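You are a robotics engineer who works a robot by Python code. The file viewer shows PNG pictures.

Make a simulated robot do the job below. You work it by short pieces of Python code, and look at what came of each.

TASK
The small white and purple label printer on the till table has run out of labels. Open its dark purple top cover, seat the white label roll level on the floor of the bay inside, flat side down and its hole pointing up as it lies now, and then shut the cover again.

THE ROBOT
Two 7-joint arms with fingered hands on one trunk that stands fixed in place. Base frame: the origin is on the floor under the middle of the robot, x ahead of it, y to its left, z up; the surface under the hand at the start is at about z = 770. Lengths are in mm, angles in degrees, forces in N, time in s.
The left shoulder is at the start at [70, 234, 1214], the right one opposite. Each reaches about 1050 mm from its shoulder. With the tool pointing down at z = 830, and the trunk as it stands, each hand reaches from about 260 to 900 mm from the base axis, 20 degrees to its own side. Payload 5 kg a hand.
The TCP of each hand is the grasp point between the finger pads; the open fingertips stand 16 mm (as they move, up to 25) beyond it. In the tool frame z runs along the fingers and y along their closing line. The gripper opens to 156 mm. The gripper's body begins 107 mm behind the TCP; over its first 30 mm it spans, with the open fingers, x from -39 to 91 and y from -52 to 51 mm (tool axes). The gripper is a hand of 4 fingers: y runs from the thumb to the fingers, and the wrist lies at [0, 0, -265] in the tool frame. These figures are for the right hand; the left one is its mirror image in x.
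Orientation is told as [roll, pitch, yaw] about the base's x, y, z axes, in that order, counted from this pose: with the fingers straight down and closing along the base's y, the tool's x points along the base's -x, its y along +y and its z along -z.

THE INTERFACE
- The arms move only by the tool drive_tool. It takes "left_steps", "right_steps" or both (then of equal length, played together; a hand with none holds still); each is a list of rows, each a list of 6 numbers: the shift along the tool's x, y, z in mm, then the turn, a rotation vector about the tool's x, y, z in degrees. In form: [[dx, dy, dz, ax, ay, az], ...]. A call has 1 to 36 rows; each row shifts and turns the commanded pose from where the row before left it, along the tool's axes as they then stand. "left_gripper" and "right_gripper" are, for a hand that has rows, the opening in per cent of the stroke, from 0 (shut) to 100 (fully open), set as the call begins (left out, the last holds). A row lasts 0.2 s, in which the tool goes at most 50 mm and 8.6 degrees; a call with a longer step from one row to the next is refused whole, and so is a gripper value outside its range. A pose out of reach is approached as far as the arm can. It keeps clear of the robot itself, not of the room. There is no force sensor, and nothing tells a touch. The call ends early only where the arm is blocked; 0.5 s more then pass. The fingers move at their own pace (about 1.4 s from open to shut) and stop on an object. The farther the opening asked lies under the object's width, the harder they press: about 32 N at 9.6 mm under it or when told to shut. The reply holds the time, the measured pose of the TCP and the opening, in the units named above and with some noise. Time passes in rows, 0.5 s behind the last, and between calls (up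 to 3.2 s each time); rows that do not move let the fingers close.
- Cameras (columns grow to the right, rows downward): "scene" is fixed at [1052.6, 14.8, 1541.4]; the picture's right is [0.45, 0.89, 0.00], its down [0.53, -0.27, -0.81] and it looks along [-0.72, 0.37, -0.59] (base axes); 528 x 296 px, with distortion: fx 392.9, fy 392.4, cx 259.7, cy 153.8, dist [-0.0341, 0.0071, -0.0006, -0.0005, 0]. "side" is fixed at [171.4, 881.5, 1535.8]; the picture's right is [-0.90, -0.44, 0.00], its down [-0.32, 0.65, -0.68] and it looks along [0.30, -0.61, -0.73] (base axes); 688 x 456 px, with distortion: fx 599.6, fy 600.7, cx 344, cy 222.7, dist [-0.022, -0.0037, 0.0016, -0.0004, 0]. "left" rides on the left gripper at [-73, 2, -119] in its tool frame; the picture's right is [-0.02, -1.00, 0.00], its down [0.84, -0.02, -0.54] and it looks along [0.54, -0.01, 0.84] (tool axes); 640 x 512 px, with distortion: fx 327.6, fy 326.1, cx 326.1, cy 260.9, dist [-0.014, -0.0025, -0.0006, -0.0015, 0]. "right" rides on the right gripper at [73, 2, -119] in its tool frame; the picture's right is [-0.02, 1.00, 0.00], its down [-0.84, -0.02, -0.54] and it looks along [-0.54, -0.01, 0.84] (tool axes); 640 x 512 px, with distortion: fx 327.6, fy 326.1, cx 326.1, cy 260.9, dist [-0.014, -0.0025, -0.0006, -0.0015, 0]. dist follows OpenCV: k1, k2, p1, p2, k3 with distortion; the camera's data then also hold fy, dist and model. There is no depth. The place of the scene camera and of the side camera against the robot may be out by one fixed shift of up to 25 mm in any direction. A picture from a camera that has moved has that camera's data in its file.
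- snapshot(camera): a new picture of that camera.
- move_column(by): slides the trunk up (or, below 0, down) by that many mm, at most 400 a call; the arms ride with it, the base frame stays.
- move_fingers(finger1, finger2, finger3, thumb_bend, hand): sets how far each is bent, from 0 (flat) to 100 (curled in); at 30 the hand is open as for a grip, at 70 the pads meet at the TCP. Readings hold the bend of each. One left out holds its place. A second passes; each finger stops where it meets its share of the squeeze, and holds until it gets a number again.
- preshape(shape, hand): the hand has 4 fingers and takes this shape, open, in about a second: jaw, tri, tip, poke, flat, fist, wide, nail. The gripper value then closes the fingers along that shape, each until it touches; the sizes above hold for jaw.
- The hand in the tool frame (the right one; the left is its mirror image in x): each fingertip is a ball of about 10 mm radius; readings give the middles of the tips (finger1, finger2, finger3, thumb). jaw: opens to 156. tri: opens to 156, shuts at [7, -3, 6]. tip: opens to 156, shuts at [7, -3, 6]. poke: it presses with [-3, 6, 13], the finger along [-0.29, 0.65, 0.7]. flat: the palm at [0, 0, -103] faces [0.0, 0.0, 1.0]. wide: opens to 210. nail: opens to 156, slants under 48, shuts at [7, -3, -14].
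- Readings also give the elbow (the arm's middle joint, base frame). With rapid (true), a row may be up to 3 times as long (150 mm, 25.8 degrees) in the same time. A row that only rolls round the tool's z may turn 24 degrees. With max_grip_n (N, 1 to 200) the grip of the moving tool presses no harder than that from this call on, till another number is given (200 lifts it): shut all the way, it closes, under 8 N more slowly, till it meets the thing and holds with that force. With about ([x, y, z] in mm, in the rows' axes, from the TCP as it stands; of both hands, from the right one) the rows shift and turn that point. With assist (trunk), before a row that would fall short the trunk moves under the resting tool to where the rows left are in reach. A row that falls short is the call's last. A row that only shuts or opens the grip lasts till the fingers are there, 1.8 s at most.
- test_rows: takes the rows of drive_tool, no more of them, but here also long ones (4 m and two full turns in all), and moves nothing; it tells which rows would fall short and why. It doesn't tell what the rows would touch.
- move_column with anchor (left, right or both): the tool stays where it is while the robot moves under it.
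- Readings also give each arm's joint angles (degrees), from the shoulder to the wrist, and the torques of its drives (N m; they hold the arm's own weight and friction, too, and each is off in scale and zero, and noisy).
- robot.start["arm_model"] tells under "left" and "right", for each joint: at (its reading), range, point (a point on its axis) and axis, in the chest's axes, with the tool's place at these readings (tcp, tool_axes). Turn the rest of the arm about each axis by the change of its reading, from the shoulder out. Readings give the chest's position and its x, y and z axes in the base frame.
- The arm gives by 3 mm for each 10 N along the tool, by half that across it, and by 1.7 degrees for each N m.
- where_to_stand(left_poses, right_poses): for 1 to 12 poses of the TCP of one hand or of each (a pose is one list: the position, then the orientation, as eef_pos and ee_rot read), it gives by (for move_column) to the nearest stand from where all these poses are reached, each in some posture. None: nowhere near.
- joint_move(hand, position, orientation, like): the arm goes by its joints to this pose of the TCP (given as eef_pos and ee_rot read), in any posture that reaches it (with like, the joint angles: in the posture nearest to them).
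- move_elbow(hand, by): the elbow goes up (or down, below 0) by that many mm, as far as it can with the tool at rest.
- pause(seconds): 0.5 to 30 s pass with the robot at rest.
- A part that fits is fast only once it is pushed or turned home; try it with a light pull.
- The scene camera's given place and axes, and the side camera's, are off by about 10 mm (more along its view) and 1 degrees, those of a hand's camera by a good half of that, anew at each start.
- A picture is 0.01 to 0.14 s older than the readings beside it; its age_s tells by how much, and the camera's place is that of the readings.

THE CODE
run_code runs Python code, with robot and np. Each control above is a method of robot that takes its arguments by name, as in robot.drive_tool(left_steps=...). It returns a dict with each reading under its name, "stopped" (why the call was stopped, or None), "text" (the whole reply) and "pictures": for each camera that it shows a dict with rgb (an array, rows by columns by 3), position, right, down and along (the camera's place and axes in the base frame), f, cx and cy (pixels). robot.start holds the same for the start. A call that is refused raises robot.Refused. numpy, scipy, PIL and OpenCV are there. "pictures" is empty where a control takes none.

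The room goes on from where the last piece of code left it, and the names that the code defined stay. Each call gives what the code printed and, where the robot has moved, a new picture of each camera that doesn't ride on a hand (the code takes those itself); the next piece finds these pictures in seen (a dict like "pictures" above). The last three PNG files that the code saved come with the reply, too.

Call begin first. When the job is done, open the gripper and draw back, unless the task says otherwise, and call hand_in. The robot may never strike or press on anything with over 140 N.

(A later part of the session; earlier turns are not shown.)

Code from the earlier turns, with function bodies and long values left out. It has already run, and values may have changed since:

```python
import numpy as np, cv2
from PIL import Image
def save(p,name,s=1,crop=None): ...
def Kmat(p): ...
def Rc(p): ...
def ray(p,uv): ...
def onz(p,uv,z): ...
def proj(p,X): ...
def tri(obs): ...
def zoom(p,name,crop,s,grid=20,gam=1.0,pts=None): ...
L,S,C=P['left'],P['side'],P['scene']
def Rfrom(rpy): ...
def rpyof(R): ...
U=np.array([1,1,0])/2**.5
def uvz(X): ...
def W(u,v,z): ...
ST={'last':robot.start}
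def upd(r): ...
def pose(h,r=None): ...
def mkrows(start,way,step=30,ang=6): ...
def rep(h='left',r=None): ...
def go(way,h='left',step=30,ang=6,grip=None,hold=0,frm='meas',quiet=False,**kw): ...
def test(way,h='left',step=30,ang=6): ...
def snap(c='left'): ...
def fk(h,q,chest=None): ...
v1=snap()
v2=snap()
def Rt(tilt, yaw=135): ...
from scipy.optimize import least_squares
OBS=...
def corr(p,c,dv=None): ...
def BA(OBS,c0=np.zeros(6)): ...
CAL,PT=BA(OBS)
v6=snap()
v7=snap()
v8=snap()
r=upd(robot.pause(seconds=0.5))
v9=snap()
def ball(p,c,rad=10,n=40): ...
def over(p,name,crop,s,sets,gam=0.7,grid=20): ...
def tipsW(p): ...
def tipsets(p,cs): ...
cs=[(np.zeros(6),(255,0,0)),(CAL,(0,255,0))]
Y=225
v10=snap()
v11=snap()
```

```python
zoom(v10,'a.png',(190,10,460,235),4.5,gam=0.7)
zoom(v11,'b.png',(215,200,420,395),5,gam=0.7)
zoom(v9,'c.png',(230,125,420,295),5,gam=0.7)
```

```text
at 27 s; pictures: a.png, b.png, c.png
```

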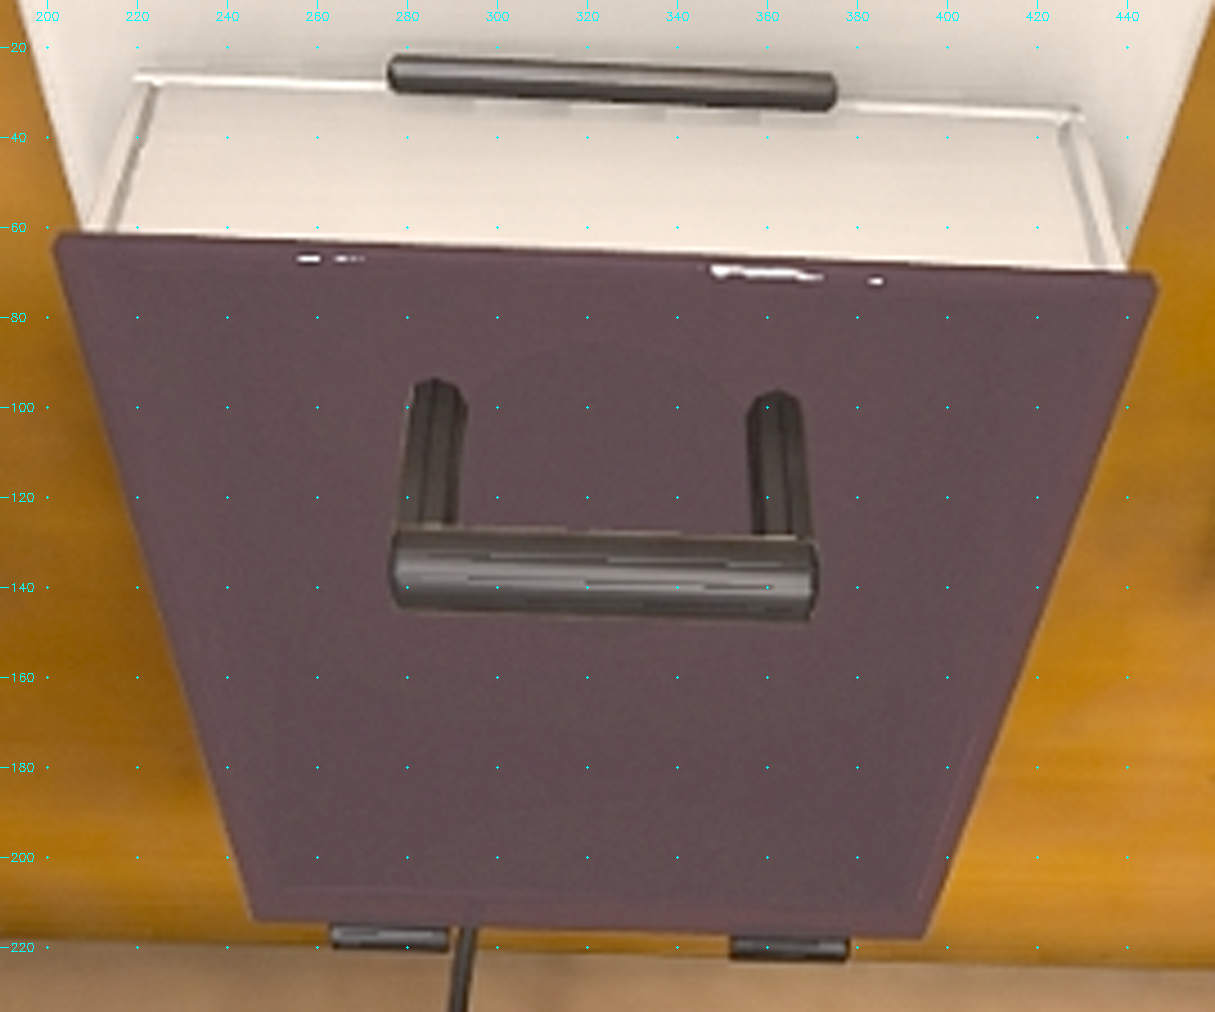

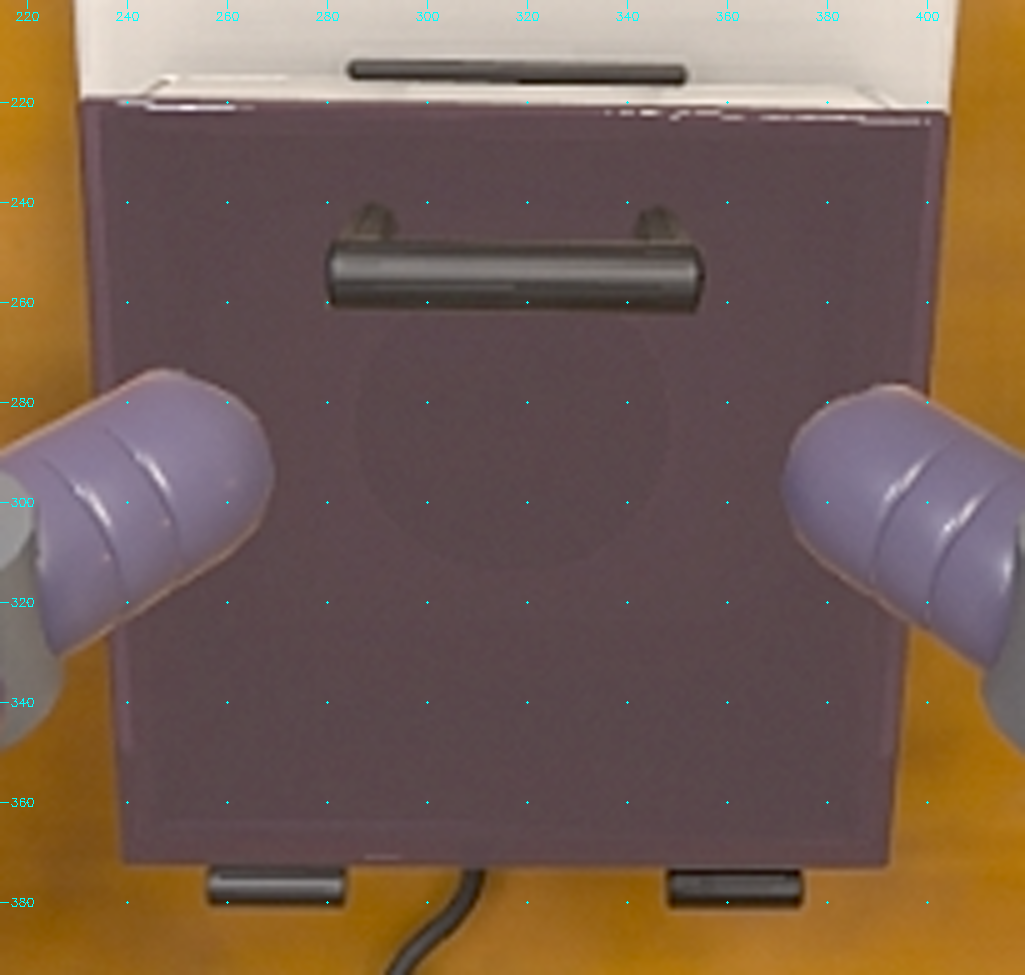

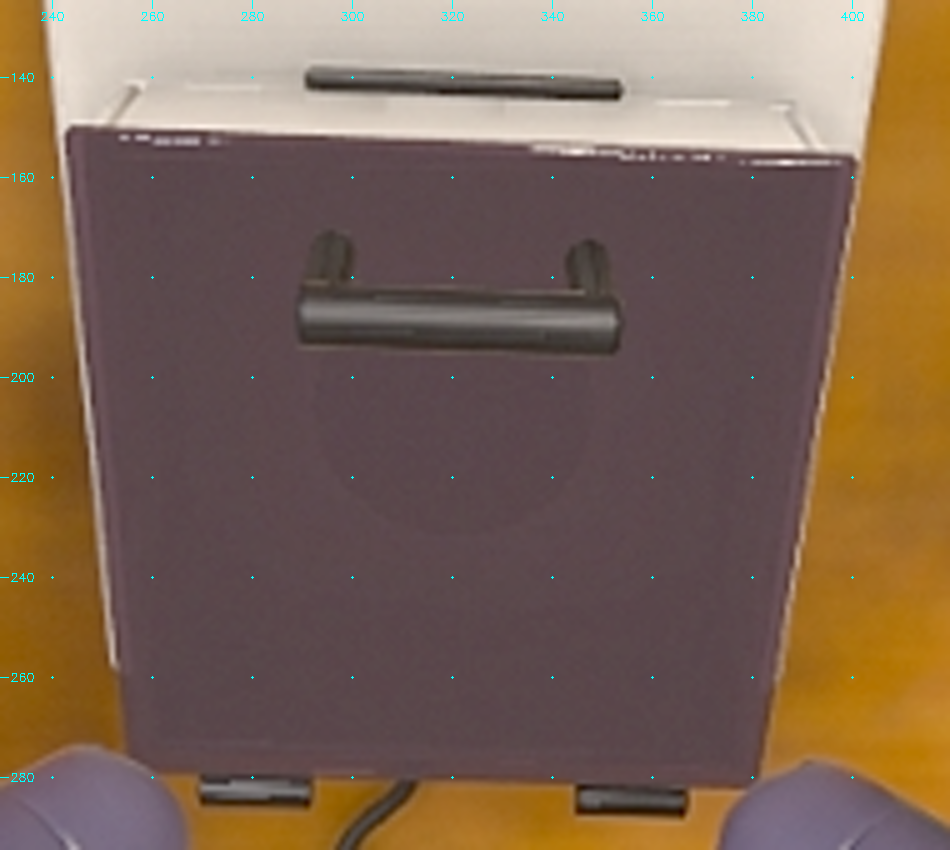

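```python
add={'B':[(v10,(201.5,64.5)),(v11,(230.3,220)),(v9,(243,151))],
'C':[(v10,(447,73.5)),(v11,(404.3,222.6)),(v9,(401.3,157.3))],
'A':[(v10,(245.7,214)),(v11,(239,372.2)),(v9,(255.2,279.2))],
'D':[(v10,(395,218.2)),(v11,(392.5,373.3)),(v9,(381.5,282.2))],
'h1':[(v10,(277.2,135.8)),(v11,(280.6,254.3)),(v9,(289.5,187.6))],
'h2':[(v10,(370.6,138.5)),(v11,(354.6,255.2)),(v9,(353.3,189.4))],
'g1':[(v10,(263.2,217)),(v11,(256.2,376.7)),(v9,(269.6,282.5))],
'g2':[(v10,(378,220)),(v11,(375,377.5)),(v9,(367,284.5))]}
for k in add: OBS[k]=OBS[k][:5]+add[k]
OBS['sp1']=OBS['sp1'][:4]+[(v11,(151.8,141.5)),(v9,(154,53))]
OBS['sp2']=OBS['sp2'][:4]+[(v11,(557,16.5))]
OBS['deckB']=[(v10,(220,26.5)),(v11,(246.5,214.8)),(v9,(255,141)),(v2,(381.5,183.5)),(v1,(324.5,132.7))]
TIPOBS=[(v7,0,(225.5,213.5)),(v7,1,(237,295)),(v7,2,(402,297.5)),(v7,3,(420.5,218)),(v9,1,(246,294.5)),(v9,2,(393.5,297)),
(v6,0,(107.5,211)),(v6,1,(136,294.5)),(v6,2,(497,301.5)),(v6,3,(528,221.5))]
def BA(OBS,c0=np.zeros(6)):
    names=list(OBS);vs=[]
    for o in OBS.values():
        for p,_ in o:
            if not any(p is v for v in vs):vs.append(p)
    idx={id(v):i for i,v in enumerate(vs)}
    X0=np.array([tri(OBS[n])[0] for n in names])
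    def f(x):
        c=x[:6];dv=x[6:6+6*len(vs)].reshape(-1,6);X=x[6+6*len(vs):].reshape(-1,3)
        cv=[corr(v,c,dv[i]) for i,v in enumerate(vs)]
        r=[c[:3]/5,c[3:]/0.5,(dv[:,:3]/0.6).ravel(),(dv[:,3:]/0.12).ravel()]
        for n,x_ in zip(names,X):
            for p,uv in OBS[n]: r.append((proj(cv[idx[id(p)]],x_)[0]-uv)/0.5)
        for p,i,uv in TIPOBS: r.append((proj(corr(p,c),tipsW(p)[i])[0]-uv)/2.5)
        return np.concatenate(r)
    s=least_squares(f,np.r_[c0,np.zeros(6*len(vs)),X0.ravel()],loss='soft_l1')
    c=s.x[:6];X=s.x[6+6*len(vs):].reshape(-1,3);dv=s.x[6:6+6*len(vs)].reshape(-1,6)
    cov=np.linalg.inv(s.jac.T@s.jac);sd=np.sqrt(np.diag(cov))
    print('cam',np.round(c,2).tolist(),'sd',np.round(sd[:6],2).tolist())
    for k,(n,x_) in enumerate(zip(names,X)):
        print(n,'uvz',uvz(x_),'sd',sd[6+6*len(vs)+3*k:][:3],'res',[round(float(np.linalg.norm(proj(corr(p,c,dv[idx[id(p)]]),x_)[0]-uv)),1) for p,uv in OBS[n]])
    print('tips',[np.round(proj(corr(p,c),tipsW(p)[i])[0]-uv,1).tolist() for p,i,uv in TIPOBS])
    return c,dict(zip(names,X))
CAL,PT=BA(OBS,CAL)
```

```text
cam [-0.41, -5.74, -2.84, -0.01, 0.89, -0.07] sd [0.6, 0.48, 0.74, 0.11, 0.15, 0.19]
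A uvz [764.1  55.7 892.5] sd [0.6 0.6 1.2] res [0.3, 0.4, 0.3, 0.2, 0.7, 0.1, 0.2, 0.5]
B uvz [633.6  55.6 892.9] sd [0.5 0.5 1.2] res [0.8, 0.9, 0.5, 0.2, 0.4, 0.5, 0.2, 0.4]
C uvz [633.  186.3 893.3] sd [0.5 0.6 1.2] res [0.8, 0.5, 0.3, 0.6, 1.1, 0.1, 0.4, 0.8]
D uvz [763.8 186.9 893. ] sd [0.6 0.7 1.2] res [0.2, 0.2, 0.4, 0.4, 0.4, 0.1, 0.5, 0.3]
h1 uvz [651.2  96.4 925.8] sd [0.4 0.4 1. ] res [1.0, 0.3, 0.5, 0.7, 0.1, 0.5, 0.1, 0.2]
h2 uvz [651.2 145.6 925.4] sd [0.4 0.4 1. ] res [0.0, 0.3, 0.2, 0.4, 0.6, 0.4, 0.1, 0.2]
g1 uvz [768.4  70.3 892.5] sd [0.6 0.6 1.2] res [0.9, 0.5, 0.2, 0.6, 0.1, 0.2, 0.2, 0.1]
g2 uvz [768.1 172.3 892.7] sd [0.6 0.7 1.2] res [0.2, 0.3, 0.3, 0.3, 0.3, 0.4, 0.4, 0.4]
roll uvz [ 470.6 -196.1  802. ] sd [1.7 2.7 3.1] res [0.3, 0.5]
sp1 uvz [597.1   0.9 775.1] sd [1.  1.  3.2] res [0.5, 1.0, 1.0, 0.5, 60.0, 64.6]
sp2 uvz [442.3 353.8 775.4] sd [3.1 1.5 3.6] res [0.3, 0.3, 0.7, 0.2, 0.2]
deckB uvz [635.6  57.9 849.5] sd [0.6 0.5 1.5] res [0.5, 1.0, 0.2, 0.3, 0.3]
tips [[2.0, 0.5], [1.4, 0.6], [-2.3, -0.8], [0.3, -0.8], [2.3, 1.0], [-1.7, 0.8], [-0.1, 0.5], [0.1, 1.0], [-1.2, -0.7], [-0.5, -0.5]]
at 27 s; pictures: none, as the robot has not moved
```

```python
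def cc(p): return corr(p,CAL)
def onu(p,uv,u):
    o,d=ray(p,uv);return o+d*(u-o@U)/(d@U)
for u in (905,925,945): print(uvz(onu(cc(v10),(283,507),u)),uvz(onu(C,(452,95),u)),uvz(onu(S,(10,240),u)))
print('wall foot',uvz(onz(cc(v10),(400,224),772)),uvz(onz(cc(v11),(400,433),772)))
H=np.array([768.3,892.6]);B0=np.array([651.2,925.6]);VC=121.0
OFF=np.array([22,0,6.5])
def bar(th):
    d=B0-H;t=np.radians(th)
    return H+np.array([d[0]*np.cos(t)+d[1]*np.sin(t),-d[0]*np.sin(t)+d[1]*np.cos(t)])
def gp(th,tilt=0,dz=0):
    R=Rt(tilt,225);b=bar(th);return (W(b[0],VC,b[1]+dz)-R@OFF,R)
print([bar(t) for t in (0,45,90,100,110)])
upd(robot.move_fingers(finger1=15,finger2=50,finger3=50,thumb_bend=15,hand='left'))
go([gp(0,0,60),gp(0,0,35)])
print(ST['last']['left_fingertips'])
w1=snap();over(w1,'a.png',(180,120,460,360),4,[(cc(w1),[PT[k] for k in ['A','B','C','D','h1','h2','g1','g2']],(0,255,0))])
test([gp(t,0) for t in range(0,111,10)])
```

```text
[ 905.    93.5 1121.3] [ 905.    60.1 1172.7] [ 905.    93.1 1156.8]
[ 925.    92.1 1124.3] [ 925.   165.8 1123.7] [ 925.    42.1 1109.5]
[ 945.    90.8 1127.2] [ 945.   271.5 1074.6] [ 945.    -8.9 1062.3]
wall foot [940.3 245.5 772. ] [940.5 237.2 772. ]
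[array([651.2, 925.6]), array([708.8, 998.7]), array([ 801.3, 1009.7]), array([ 821.1, 1002.2]), array([839.4, 991.4])]
t 29.6 stop None | pos [359.5 530.3 967.1] uvz [629.2 120.8 967.1] rot [0.1, -0.3, -135.1] open 198.5 
   j [43.6, 126.2, -59.1, 117.2, -70.4, 71.0, 130.0] tq [3.94, 15.46, 14.05, -4.3, 1.53, -0.06, -0.06] elbow [-44.7, 536.8, 1360.7]
   err [ 0.1 -0.2  0. ] [-0.3  0.1 -0.1]
[[-22.5, 105.9, -2.2], [21.1, 49.5, 6.0], [21.7, -49.2, 6.5], [-22.2, -107.5, -3.3]]
13 every row is in reach
left fingertips at the last pose, as now bent (base frame): [[551.0, 574.0, 1001.0], [541.0, 646.0, 991.0], [472.0, 715.0, 991.0], [400.0, 724.0, 1001.0]]
at 30 s; pictures: scene, side, a.png
```

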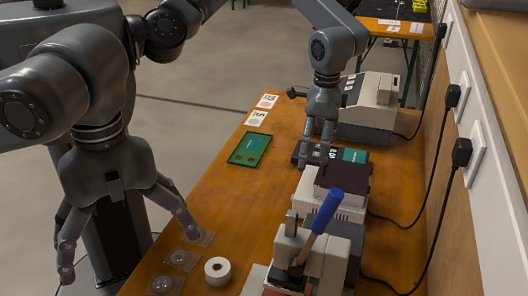

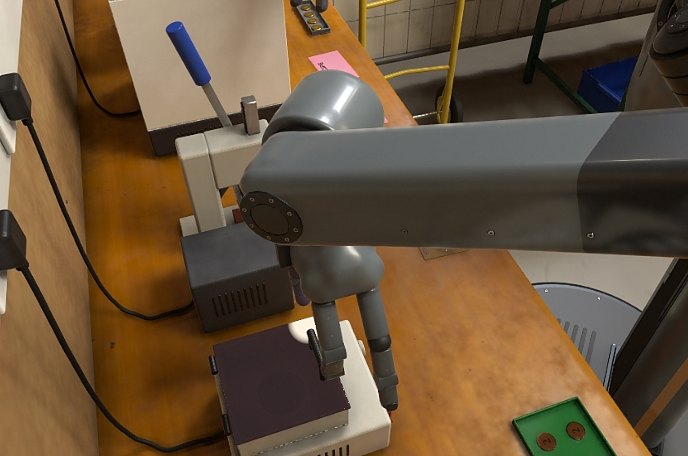

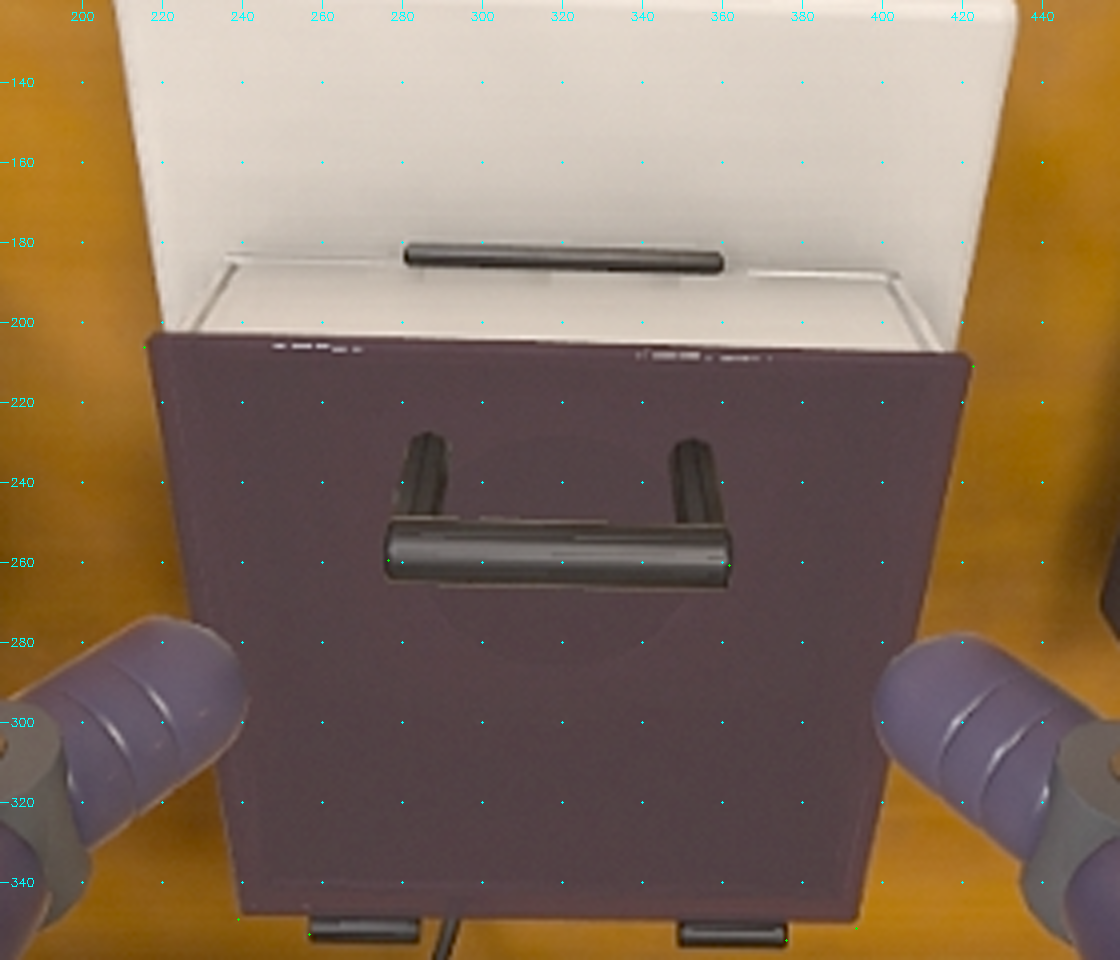

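```python
go([gp(0,0,0)],step=10,max_grip_n=24)
print(ST['last']['left_fingertips'])
w2=snap();w2['tips']=ST['last']['left_fingertips']
over(w2,'a.png',(170,190,470,400),4,[(cc(w2),[PT[k] for k in ['A','B','C','D','h1','h2','g1','g2']],(0,255,0))]+tipsets(w2,[(CAL,(255,255,0))]))
print([uvz(x) for x in tipsW(w2)])
```

```text
t 30.8 stop None | pos [357.9 530.5 931.8] uvz [628.2 122.  931.8] rot [0.0, 0.1, -135.0] open 199.4 
   j [41.8, 124.7, -61.9, 117.5, -72.9, 66.5, 130.9] tq [4.02, 15.6, 13.53, -4.22, 1.38, -0.17, -0.02] elbow [-36.3, 538.3, 1354.0]
   err [-1.5  0.  -0.3] [ 0.1 -0.1  0. ]
[[-22.5, 105.9, -2.2], [21.1, 49.5, 6.0], [21.7, -49.2, 6.5], [-21.4, -108.1, -4.2]]
[array([605.7,  16.1, 934. ]), array([649.3,  72.5, 925.8]), array([649.9, 171.2, 925.3]), array([606.8, 230.1, 936. ])]
at 31 s; pictures: scene, side, a.png
```

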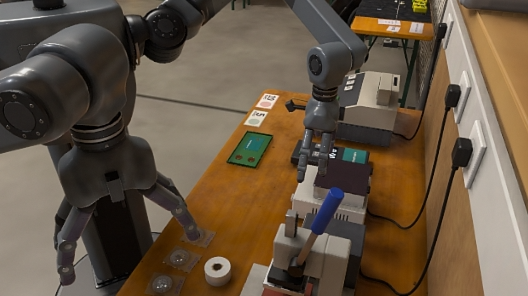

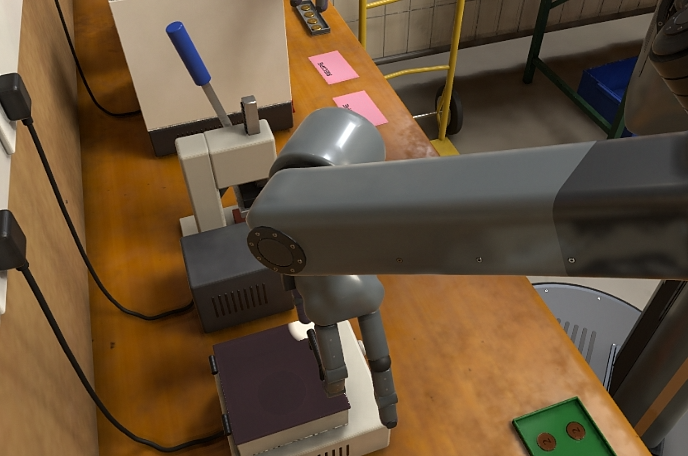

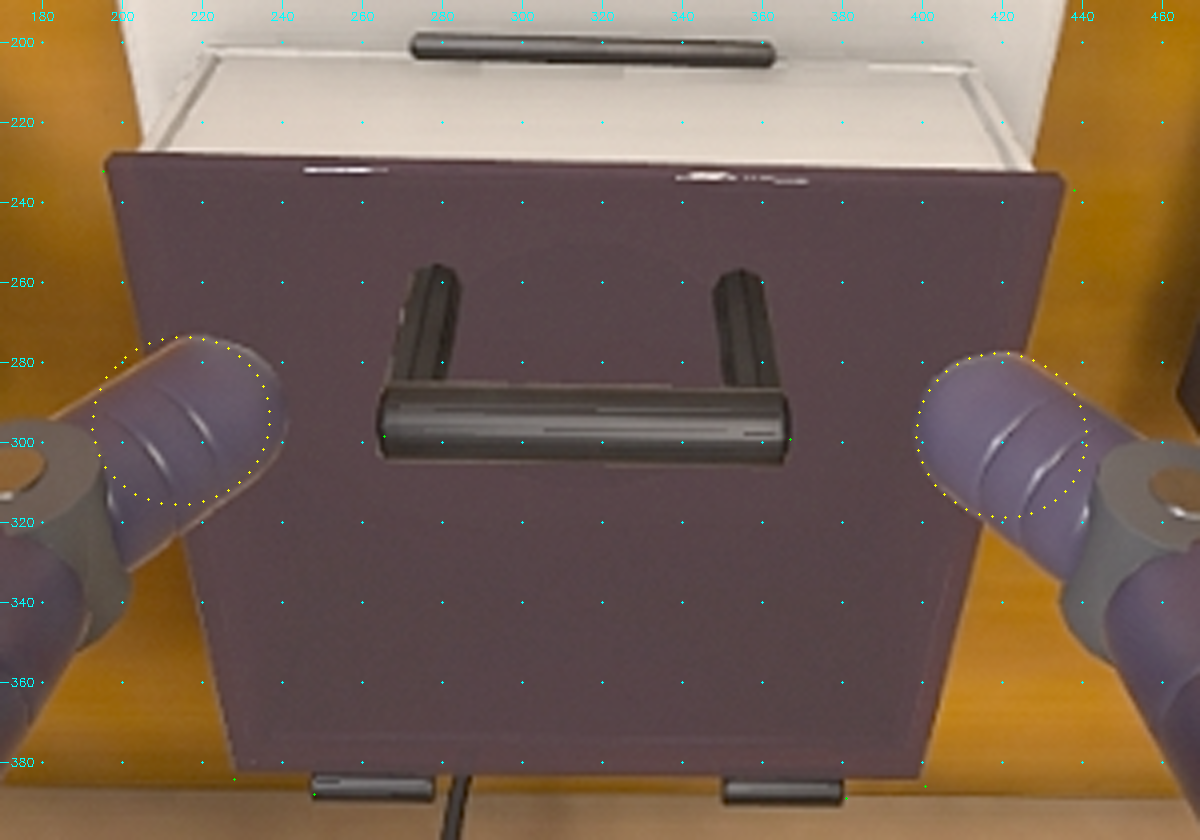

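```python
VC=120.3
p,R=gp(0,0,0)
go([(p-U*0.5,R)],step=10)
r=upd(robot.move_fingers(finger2=66,finger3=66,hand='left'));print(r['left_fingertips'],r['left_bend'])
r=upd(robot.pause(seconds=0.7));print(r['left_fingertips'],r['left_bend']);rep()
w3=snap();w3['tips']=ST['last']['left_fingertips']
over(w3,'a.png',(170,190,470,400),4,[(cc(w3),[PT[k] for k in ['A','B','C','D','h1','h2','g1','g2']],(0,255,0))]+tipsets(w3,[(CAL,(255,255,0))]))
print([uvz(x) for x in tipsW(w3)])
```

```text
t 31.3 stop None | pos [360.4 530.9 931.8] uvz [630.2 120.6 931.8] rot [0.0, 0.2, -135.0] open 199.4 
   j [41.7, 124.4, -61.5, 117.4, -72.9, 66.7, 131.2] tq [3.79, 15.27, 13.65, -4.11, 1.47, 0.01, 0.01] elbow [-35.9, 538.7, 1353.9]
   err [ 0.9  1.3 -0.3] [ 0.1 -0.1  0. ]
[[-22.5, 105.9, -2.2], [21.6, 34.2, 9.2], [21.8, -32.7, 9.3], [-22.6, -108.9, -4.4]] [15.0, 57.0, 57.0, 25.0]
[[-22.5, 105.9, -2.2], [21.6, 34.2, 9.2], [21.8, -32.7, 9.3], [-22.5, -109.8, -5.5]] [15.0, 57.0, 57.0, 28.0]
t 33.2 stop None | pos [360.2 530.3 932.3] uvz [629.7 120.3 932.3] rot [0.1, 0.4, -135.1] open 201.1 
   j [41.7, 124.5, -61.5, 117.4, -73.0, 66.7, 131.1] tq [3.48, 15.31, 12.71, -3.76, 1.29, -0.01, -0.03] elbow [-35.9, 538.7, 1353.9]
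[array([607. ,  14.4, 934.5]), array([651.3,  86. , 923.3]), array([651.6, 152.9, 923.1]), array([607.3, 230.1, 937.5])]
at 33 s; pictures: scene, side, a.png
```

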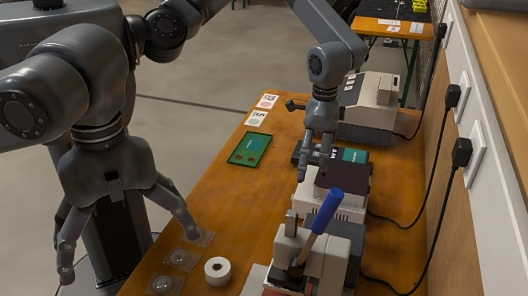

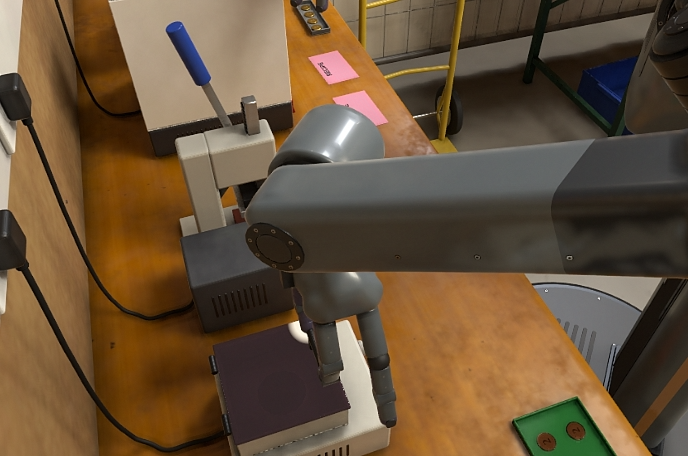

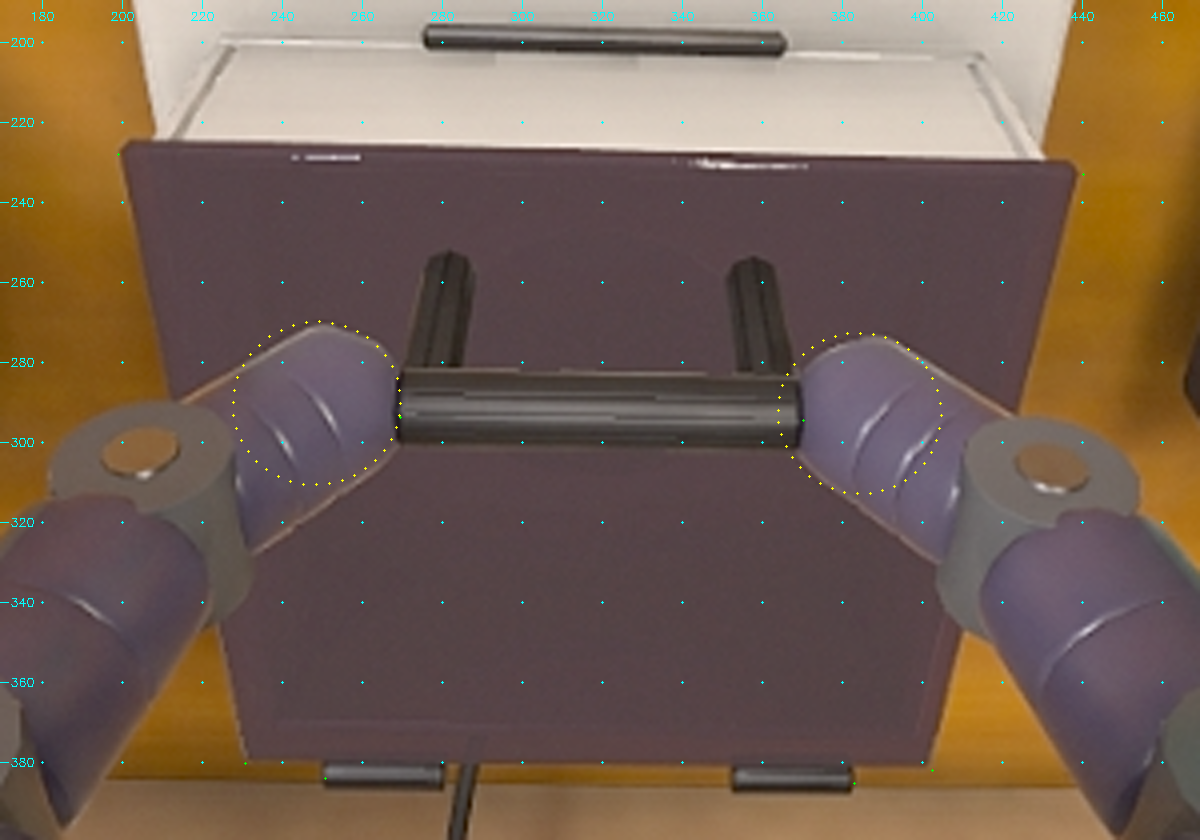

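```python
OFF=np.array([21.7,0,9.2]);B0=np.array([651.4,923.2])
def cover(th):
    t=np.radians(th);out=[]
    for k in ['A','B','C','D','h1','h2']:
        u,v,z=uvz(PT[k]);d=np.array([u,z])-H
        q=H+np.array([d[0]*np.cos(t)+d[1]*np.sin(t),-d[0]*np.sin(t)+d[1]*np.cos(t)]);out.append(W(q[0],v,q[1]))
    return np.array(out+[PT['g1'],PT['g2'],PT['deckB']])
def look(th,name='a.png'):
    w=snap();w['tips']=ST['last']['left_fingertips'];print(w['tips'],ST['last']['left_bend'])
    over(w,name,(0,0,640,512),2,[(cc(w),cover(th),(0,255,0))],grid=40);return w
go([gp(t) for t in np.arange(2.5,25.1,2.5)])
w4=look(25)
```

```text
t 35.6 stop None | pos [376.4 547.4 978.7] uvz [653.2 120.9 978.7] rot [0.1, -0.3, -134.5] open 201.1 
   j [43.1, 123.2, -56.8, 112.7, -70.5, 73.8, 129.4] tq [4.55, 15.46, 14.97, -4.94, 1.38, -0.32, 0.03] elbow [-31.4, 541.2, 1349.4]
   err [-0.7  0.2 -0.2] [-0.3  0.1  0.5]
[[-22.5, 105.9, -2.2], [22.3, 32.9, 8.9], [21.8, -32.7, 9.3], [-22.5, -109.8, -5.5]] [15.0, 57.0, 57.0, 28.0]
at 36 s; pictures: scene, side, a.png
```

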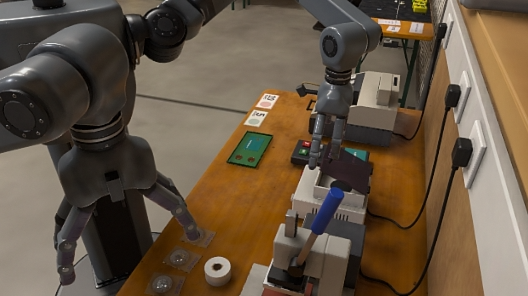

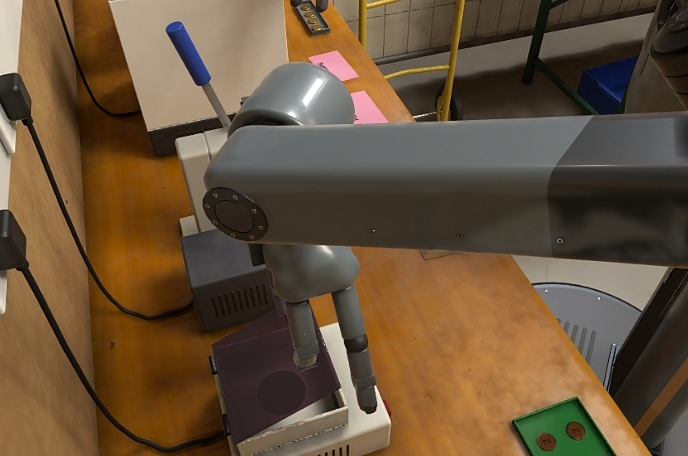

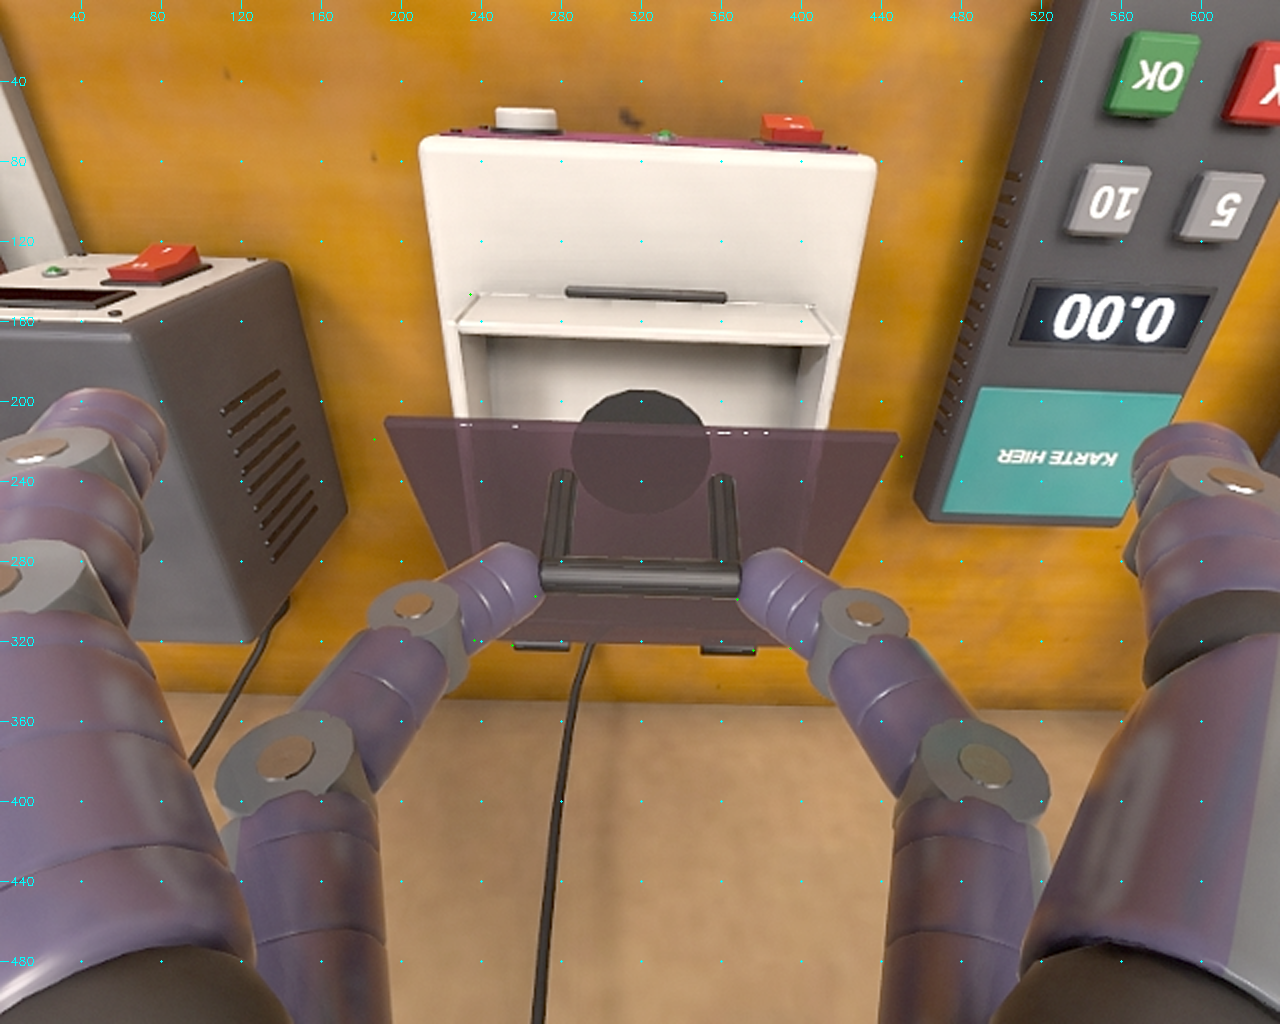

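```python
for th in (20,21,22,23,24,25):
    print(th,proj(cc(w4),cover(th))[[1,2,4,5]].round(1).tolist(), uvz(cover(th)[4]))
print([uvz(x) for x in tipsW(w4)])
over(w4,'a.png',(180,190,470,340),4.5,[(cc(w4),cover(22),(0,255,0))]+tipsets(w4,[(CAL,(255,255,0))]))
```

```text
20 [[192.3, 201.9], [445.7, 210.4], [268.9, 276.6], [367.7, 278.5]] [669.7  96.4 963.9]
21 [[191.2, 205.1], [446.7, 213.6], [268.6, 280.7], [367.8, 282.5]] [670.9  96.4 965.6]
22 [[190.0, 208.4], [447.7, 216.9], [268.3, 284.8], [368.0, 286.6]] [672.2  96.4 967.3]
23 [[188.9, 211.9], [448.6, 220.4], [268.0, 289.0], [368.1, 290.7]] [673.5  96.4 968.9]
24 [[187.7, 215.4], [449.6, 224.0], [267.6, 293.3], [368.2, 294.9]] [674.9  96.4 970.6]
25 [[186.6, 219.1], [450.5, 227.6], [267.3, 297.6], [368.2, 299.2]] [676.2  96.4 972.2]
[array([631.7,  14.8, 981.2]), array([675.8,  88.2, 969.7]), array([674.7, 153.8, 969.2]), array([629.8, 230.5, 984.1])]
at 36 s; pictures: a.png
```

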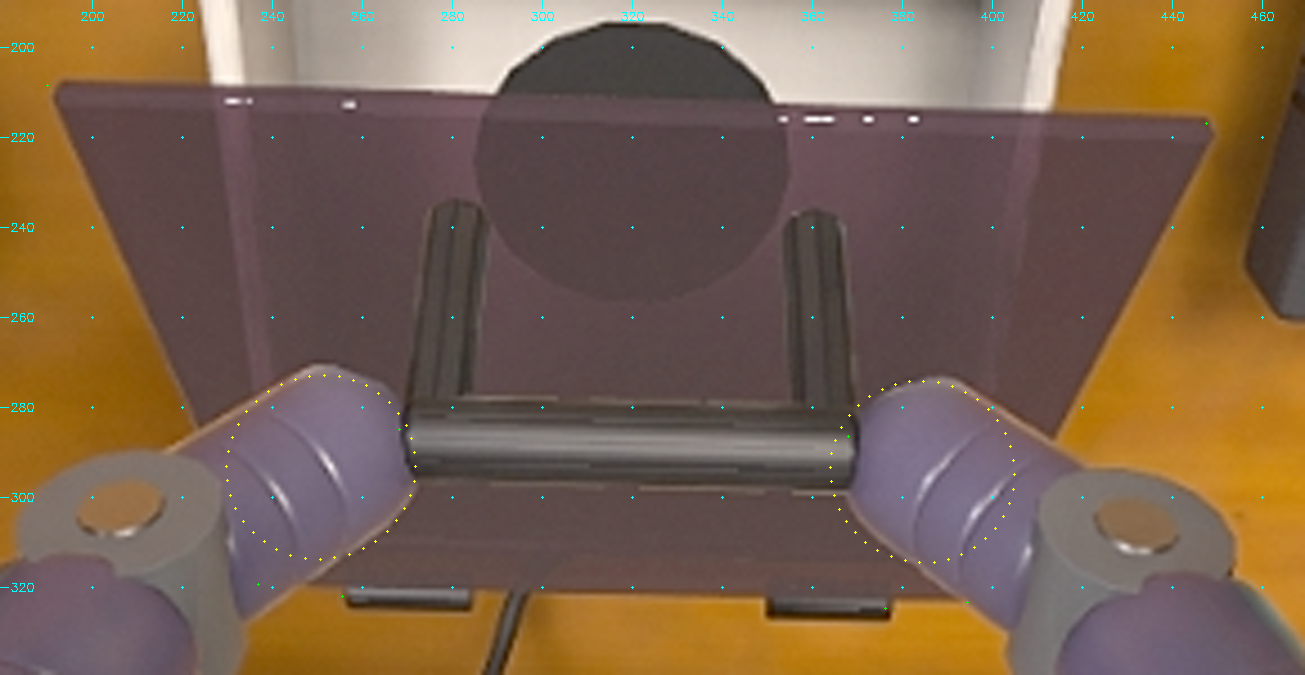

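```python
go([gp(t) for t in np.arange(27.5,50.1,2.5)])
w5=look(48)
over(w5,'b.png',(170,220,470,370),4.5,[(cc(w5),cover(48),(0,255,0))]+tipsets(w5,[(CAL,(255,255,0))]))
print([uvz(x) for x in tipsW(w5)],uvz(cover(48)[4]))
```

```text
t 38.0 stop None | pos [ 407.2  577.1 1011.9] uvz [ 696.   120.1 1011.9] rot [-0.1, 0.1, -135.0] open 201.1 
   j [40.8, 119.2, -50.2, 104.7, -70.3, 79.5, 126.9] tq [6.61, 17.01, 16.04, -4.15, 1.83, -0.48, -0.02] elbow [-11.9, 552.4, 1340.8]
   err [0.9 0.7 0.9] [0.1 0.  0. ]
[[-22.5, 105.9, -2.2], [21.9, 31.5, 9.4], [21.8, -32.7, 9.3], [-22.5, -109.8, -5.5]] [15.0, 58.0, 57.0, 29.0]
[array([ 673.5,   14.2, 1013.9]), array([ 717.9,   88.7, 1002.5]), array([ 717.8,  152.9, 1002.7]), array([ 673.5,  229.9, 1017.6])] [ 714.7   96.4 1001.8]
at 38 s; pictures: scene, side, a.png, b.png
```

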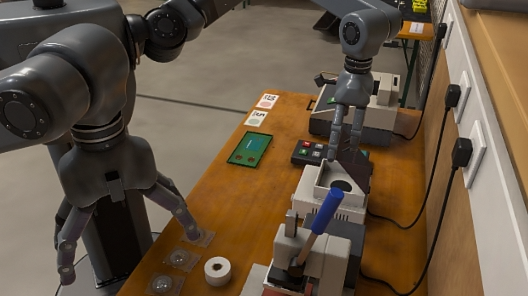

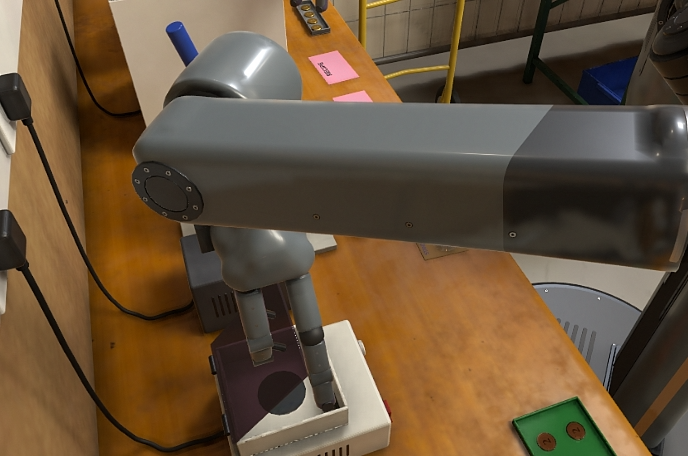

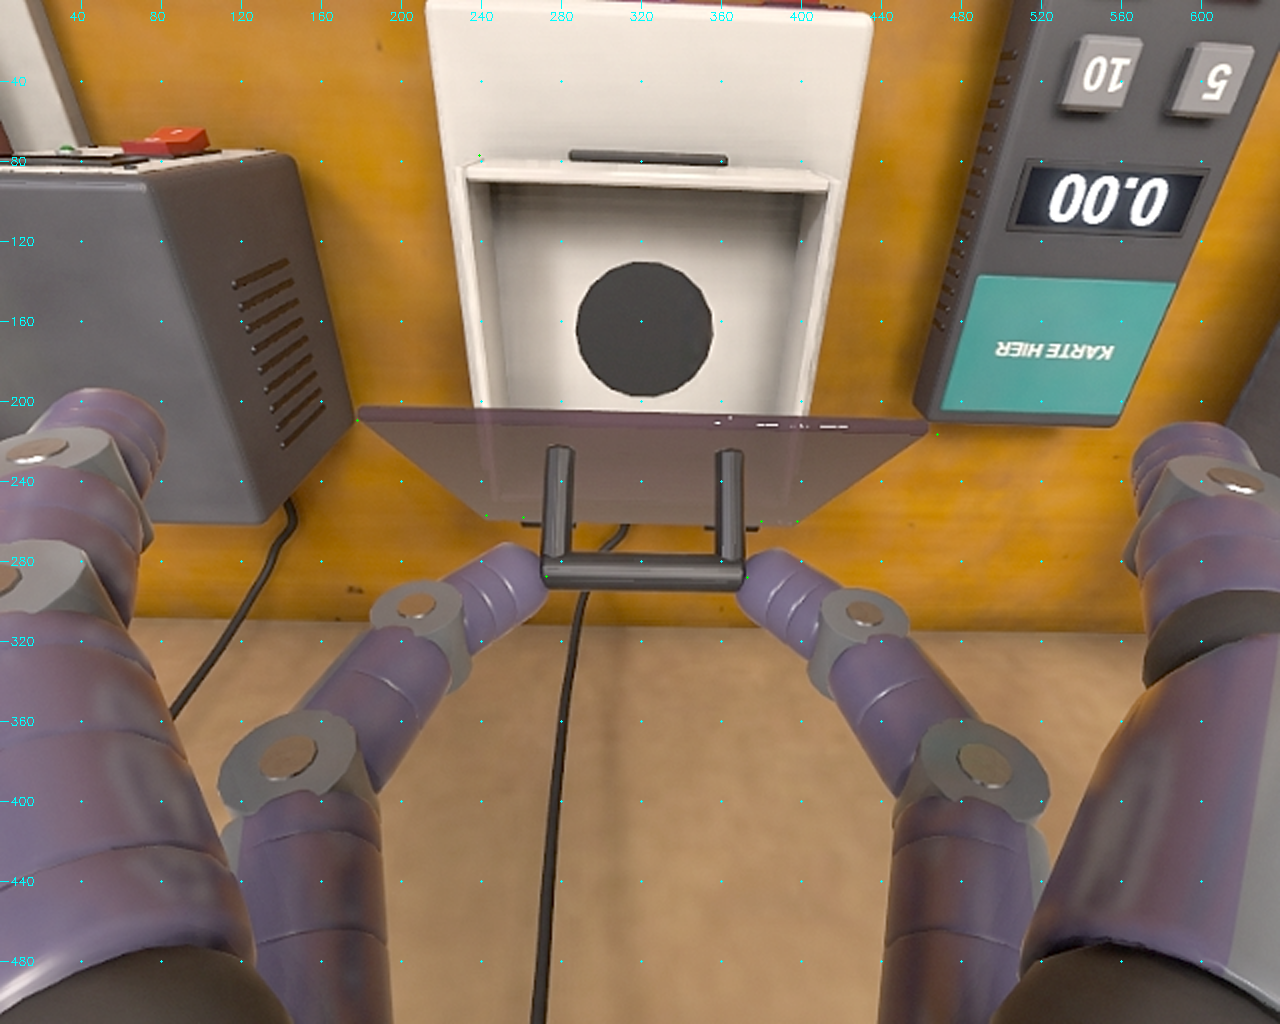

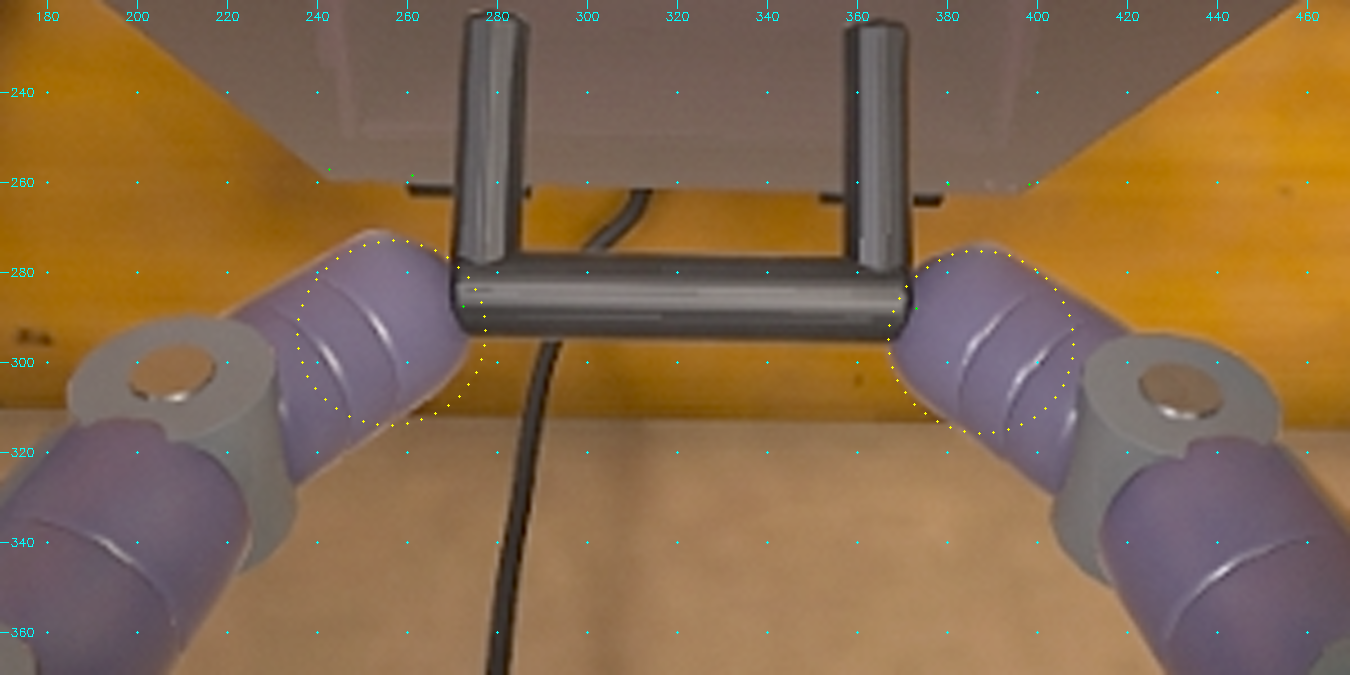

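```python
way=[gp(t,(50-t)*0.85) for t in np.arange(47.5,12.4,-2.5)]
r=test(way)
if 'every row' in r['text']:
    go(way)
    w6=look(11)
    over(w6,'b.png',(170,200,470,370),4.5,[(cc(w6),cover(11),(0,255,0))]+tipsets(w6,[(CAL,(255,255,0))]))
    print([uvz(x) for x in tipsW(w6)],uvz(cover(11)[4]))
```

```text
15 every row is in reach
left fingertips at the last pose, as now bent (base frame): [[426.0, 446.0, 934.0], [405.0, 529.0, 947.0], [359.0, 575.0, 947.0], [273.0, 599.0, 936.0]]
t 41.5 stop None | pos [366.4 535.7 942.8] uvz [637.9 119.7 942.8] rot [0.0, 31.9, -135.0] open 201.1 
   j [47.8, 136.6, -65.5, 139.1, -108.5, 47.3, 160.0] tq [0.9, 11.02, 11.99, -3.16, 0.77, -0.94, -0.07] elbow [-97.0, 495.8, 1380.8]
   err [ 0.7 -0.2 -1.3] [ 0. -0.  0.]
[[-22.5, 105.9, -2.2], [21.9, 31.5, 9.4], [21.8, -32.7, 9.3], [-22.5, -109.8, -5.5]] [15.0, 58.0, 57.0, 29.0]
[array([617.6,  13.8, 932.8]), array([661.4,  88.2, 946.4]), array([661.3, 152.4, 946.4]), array([615.9, 229.5, 935.6])] [659.7  96.4 947.6]
at 41 s; pictures: scene, side, a.png, b.png
```

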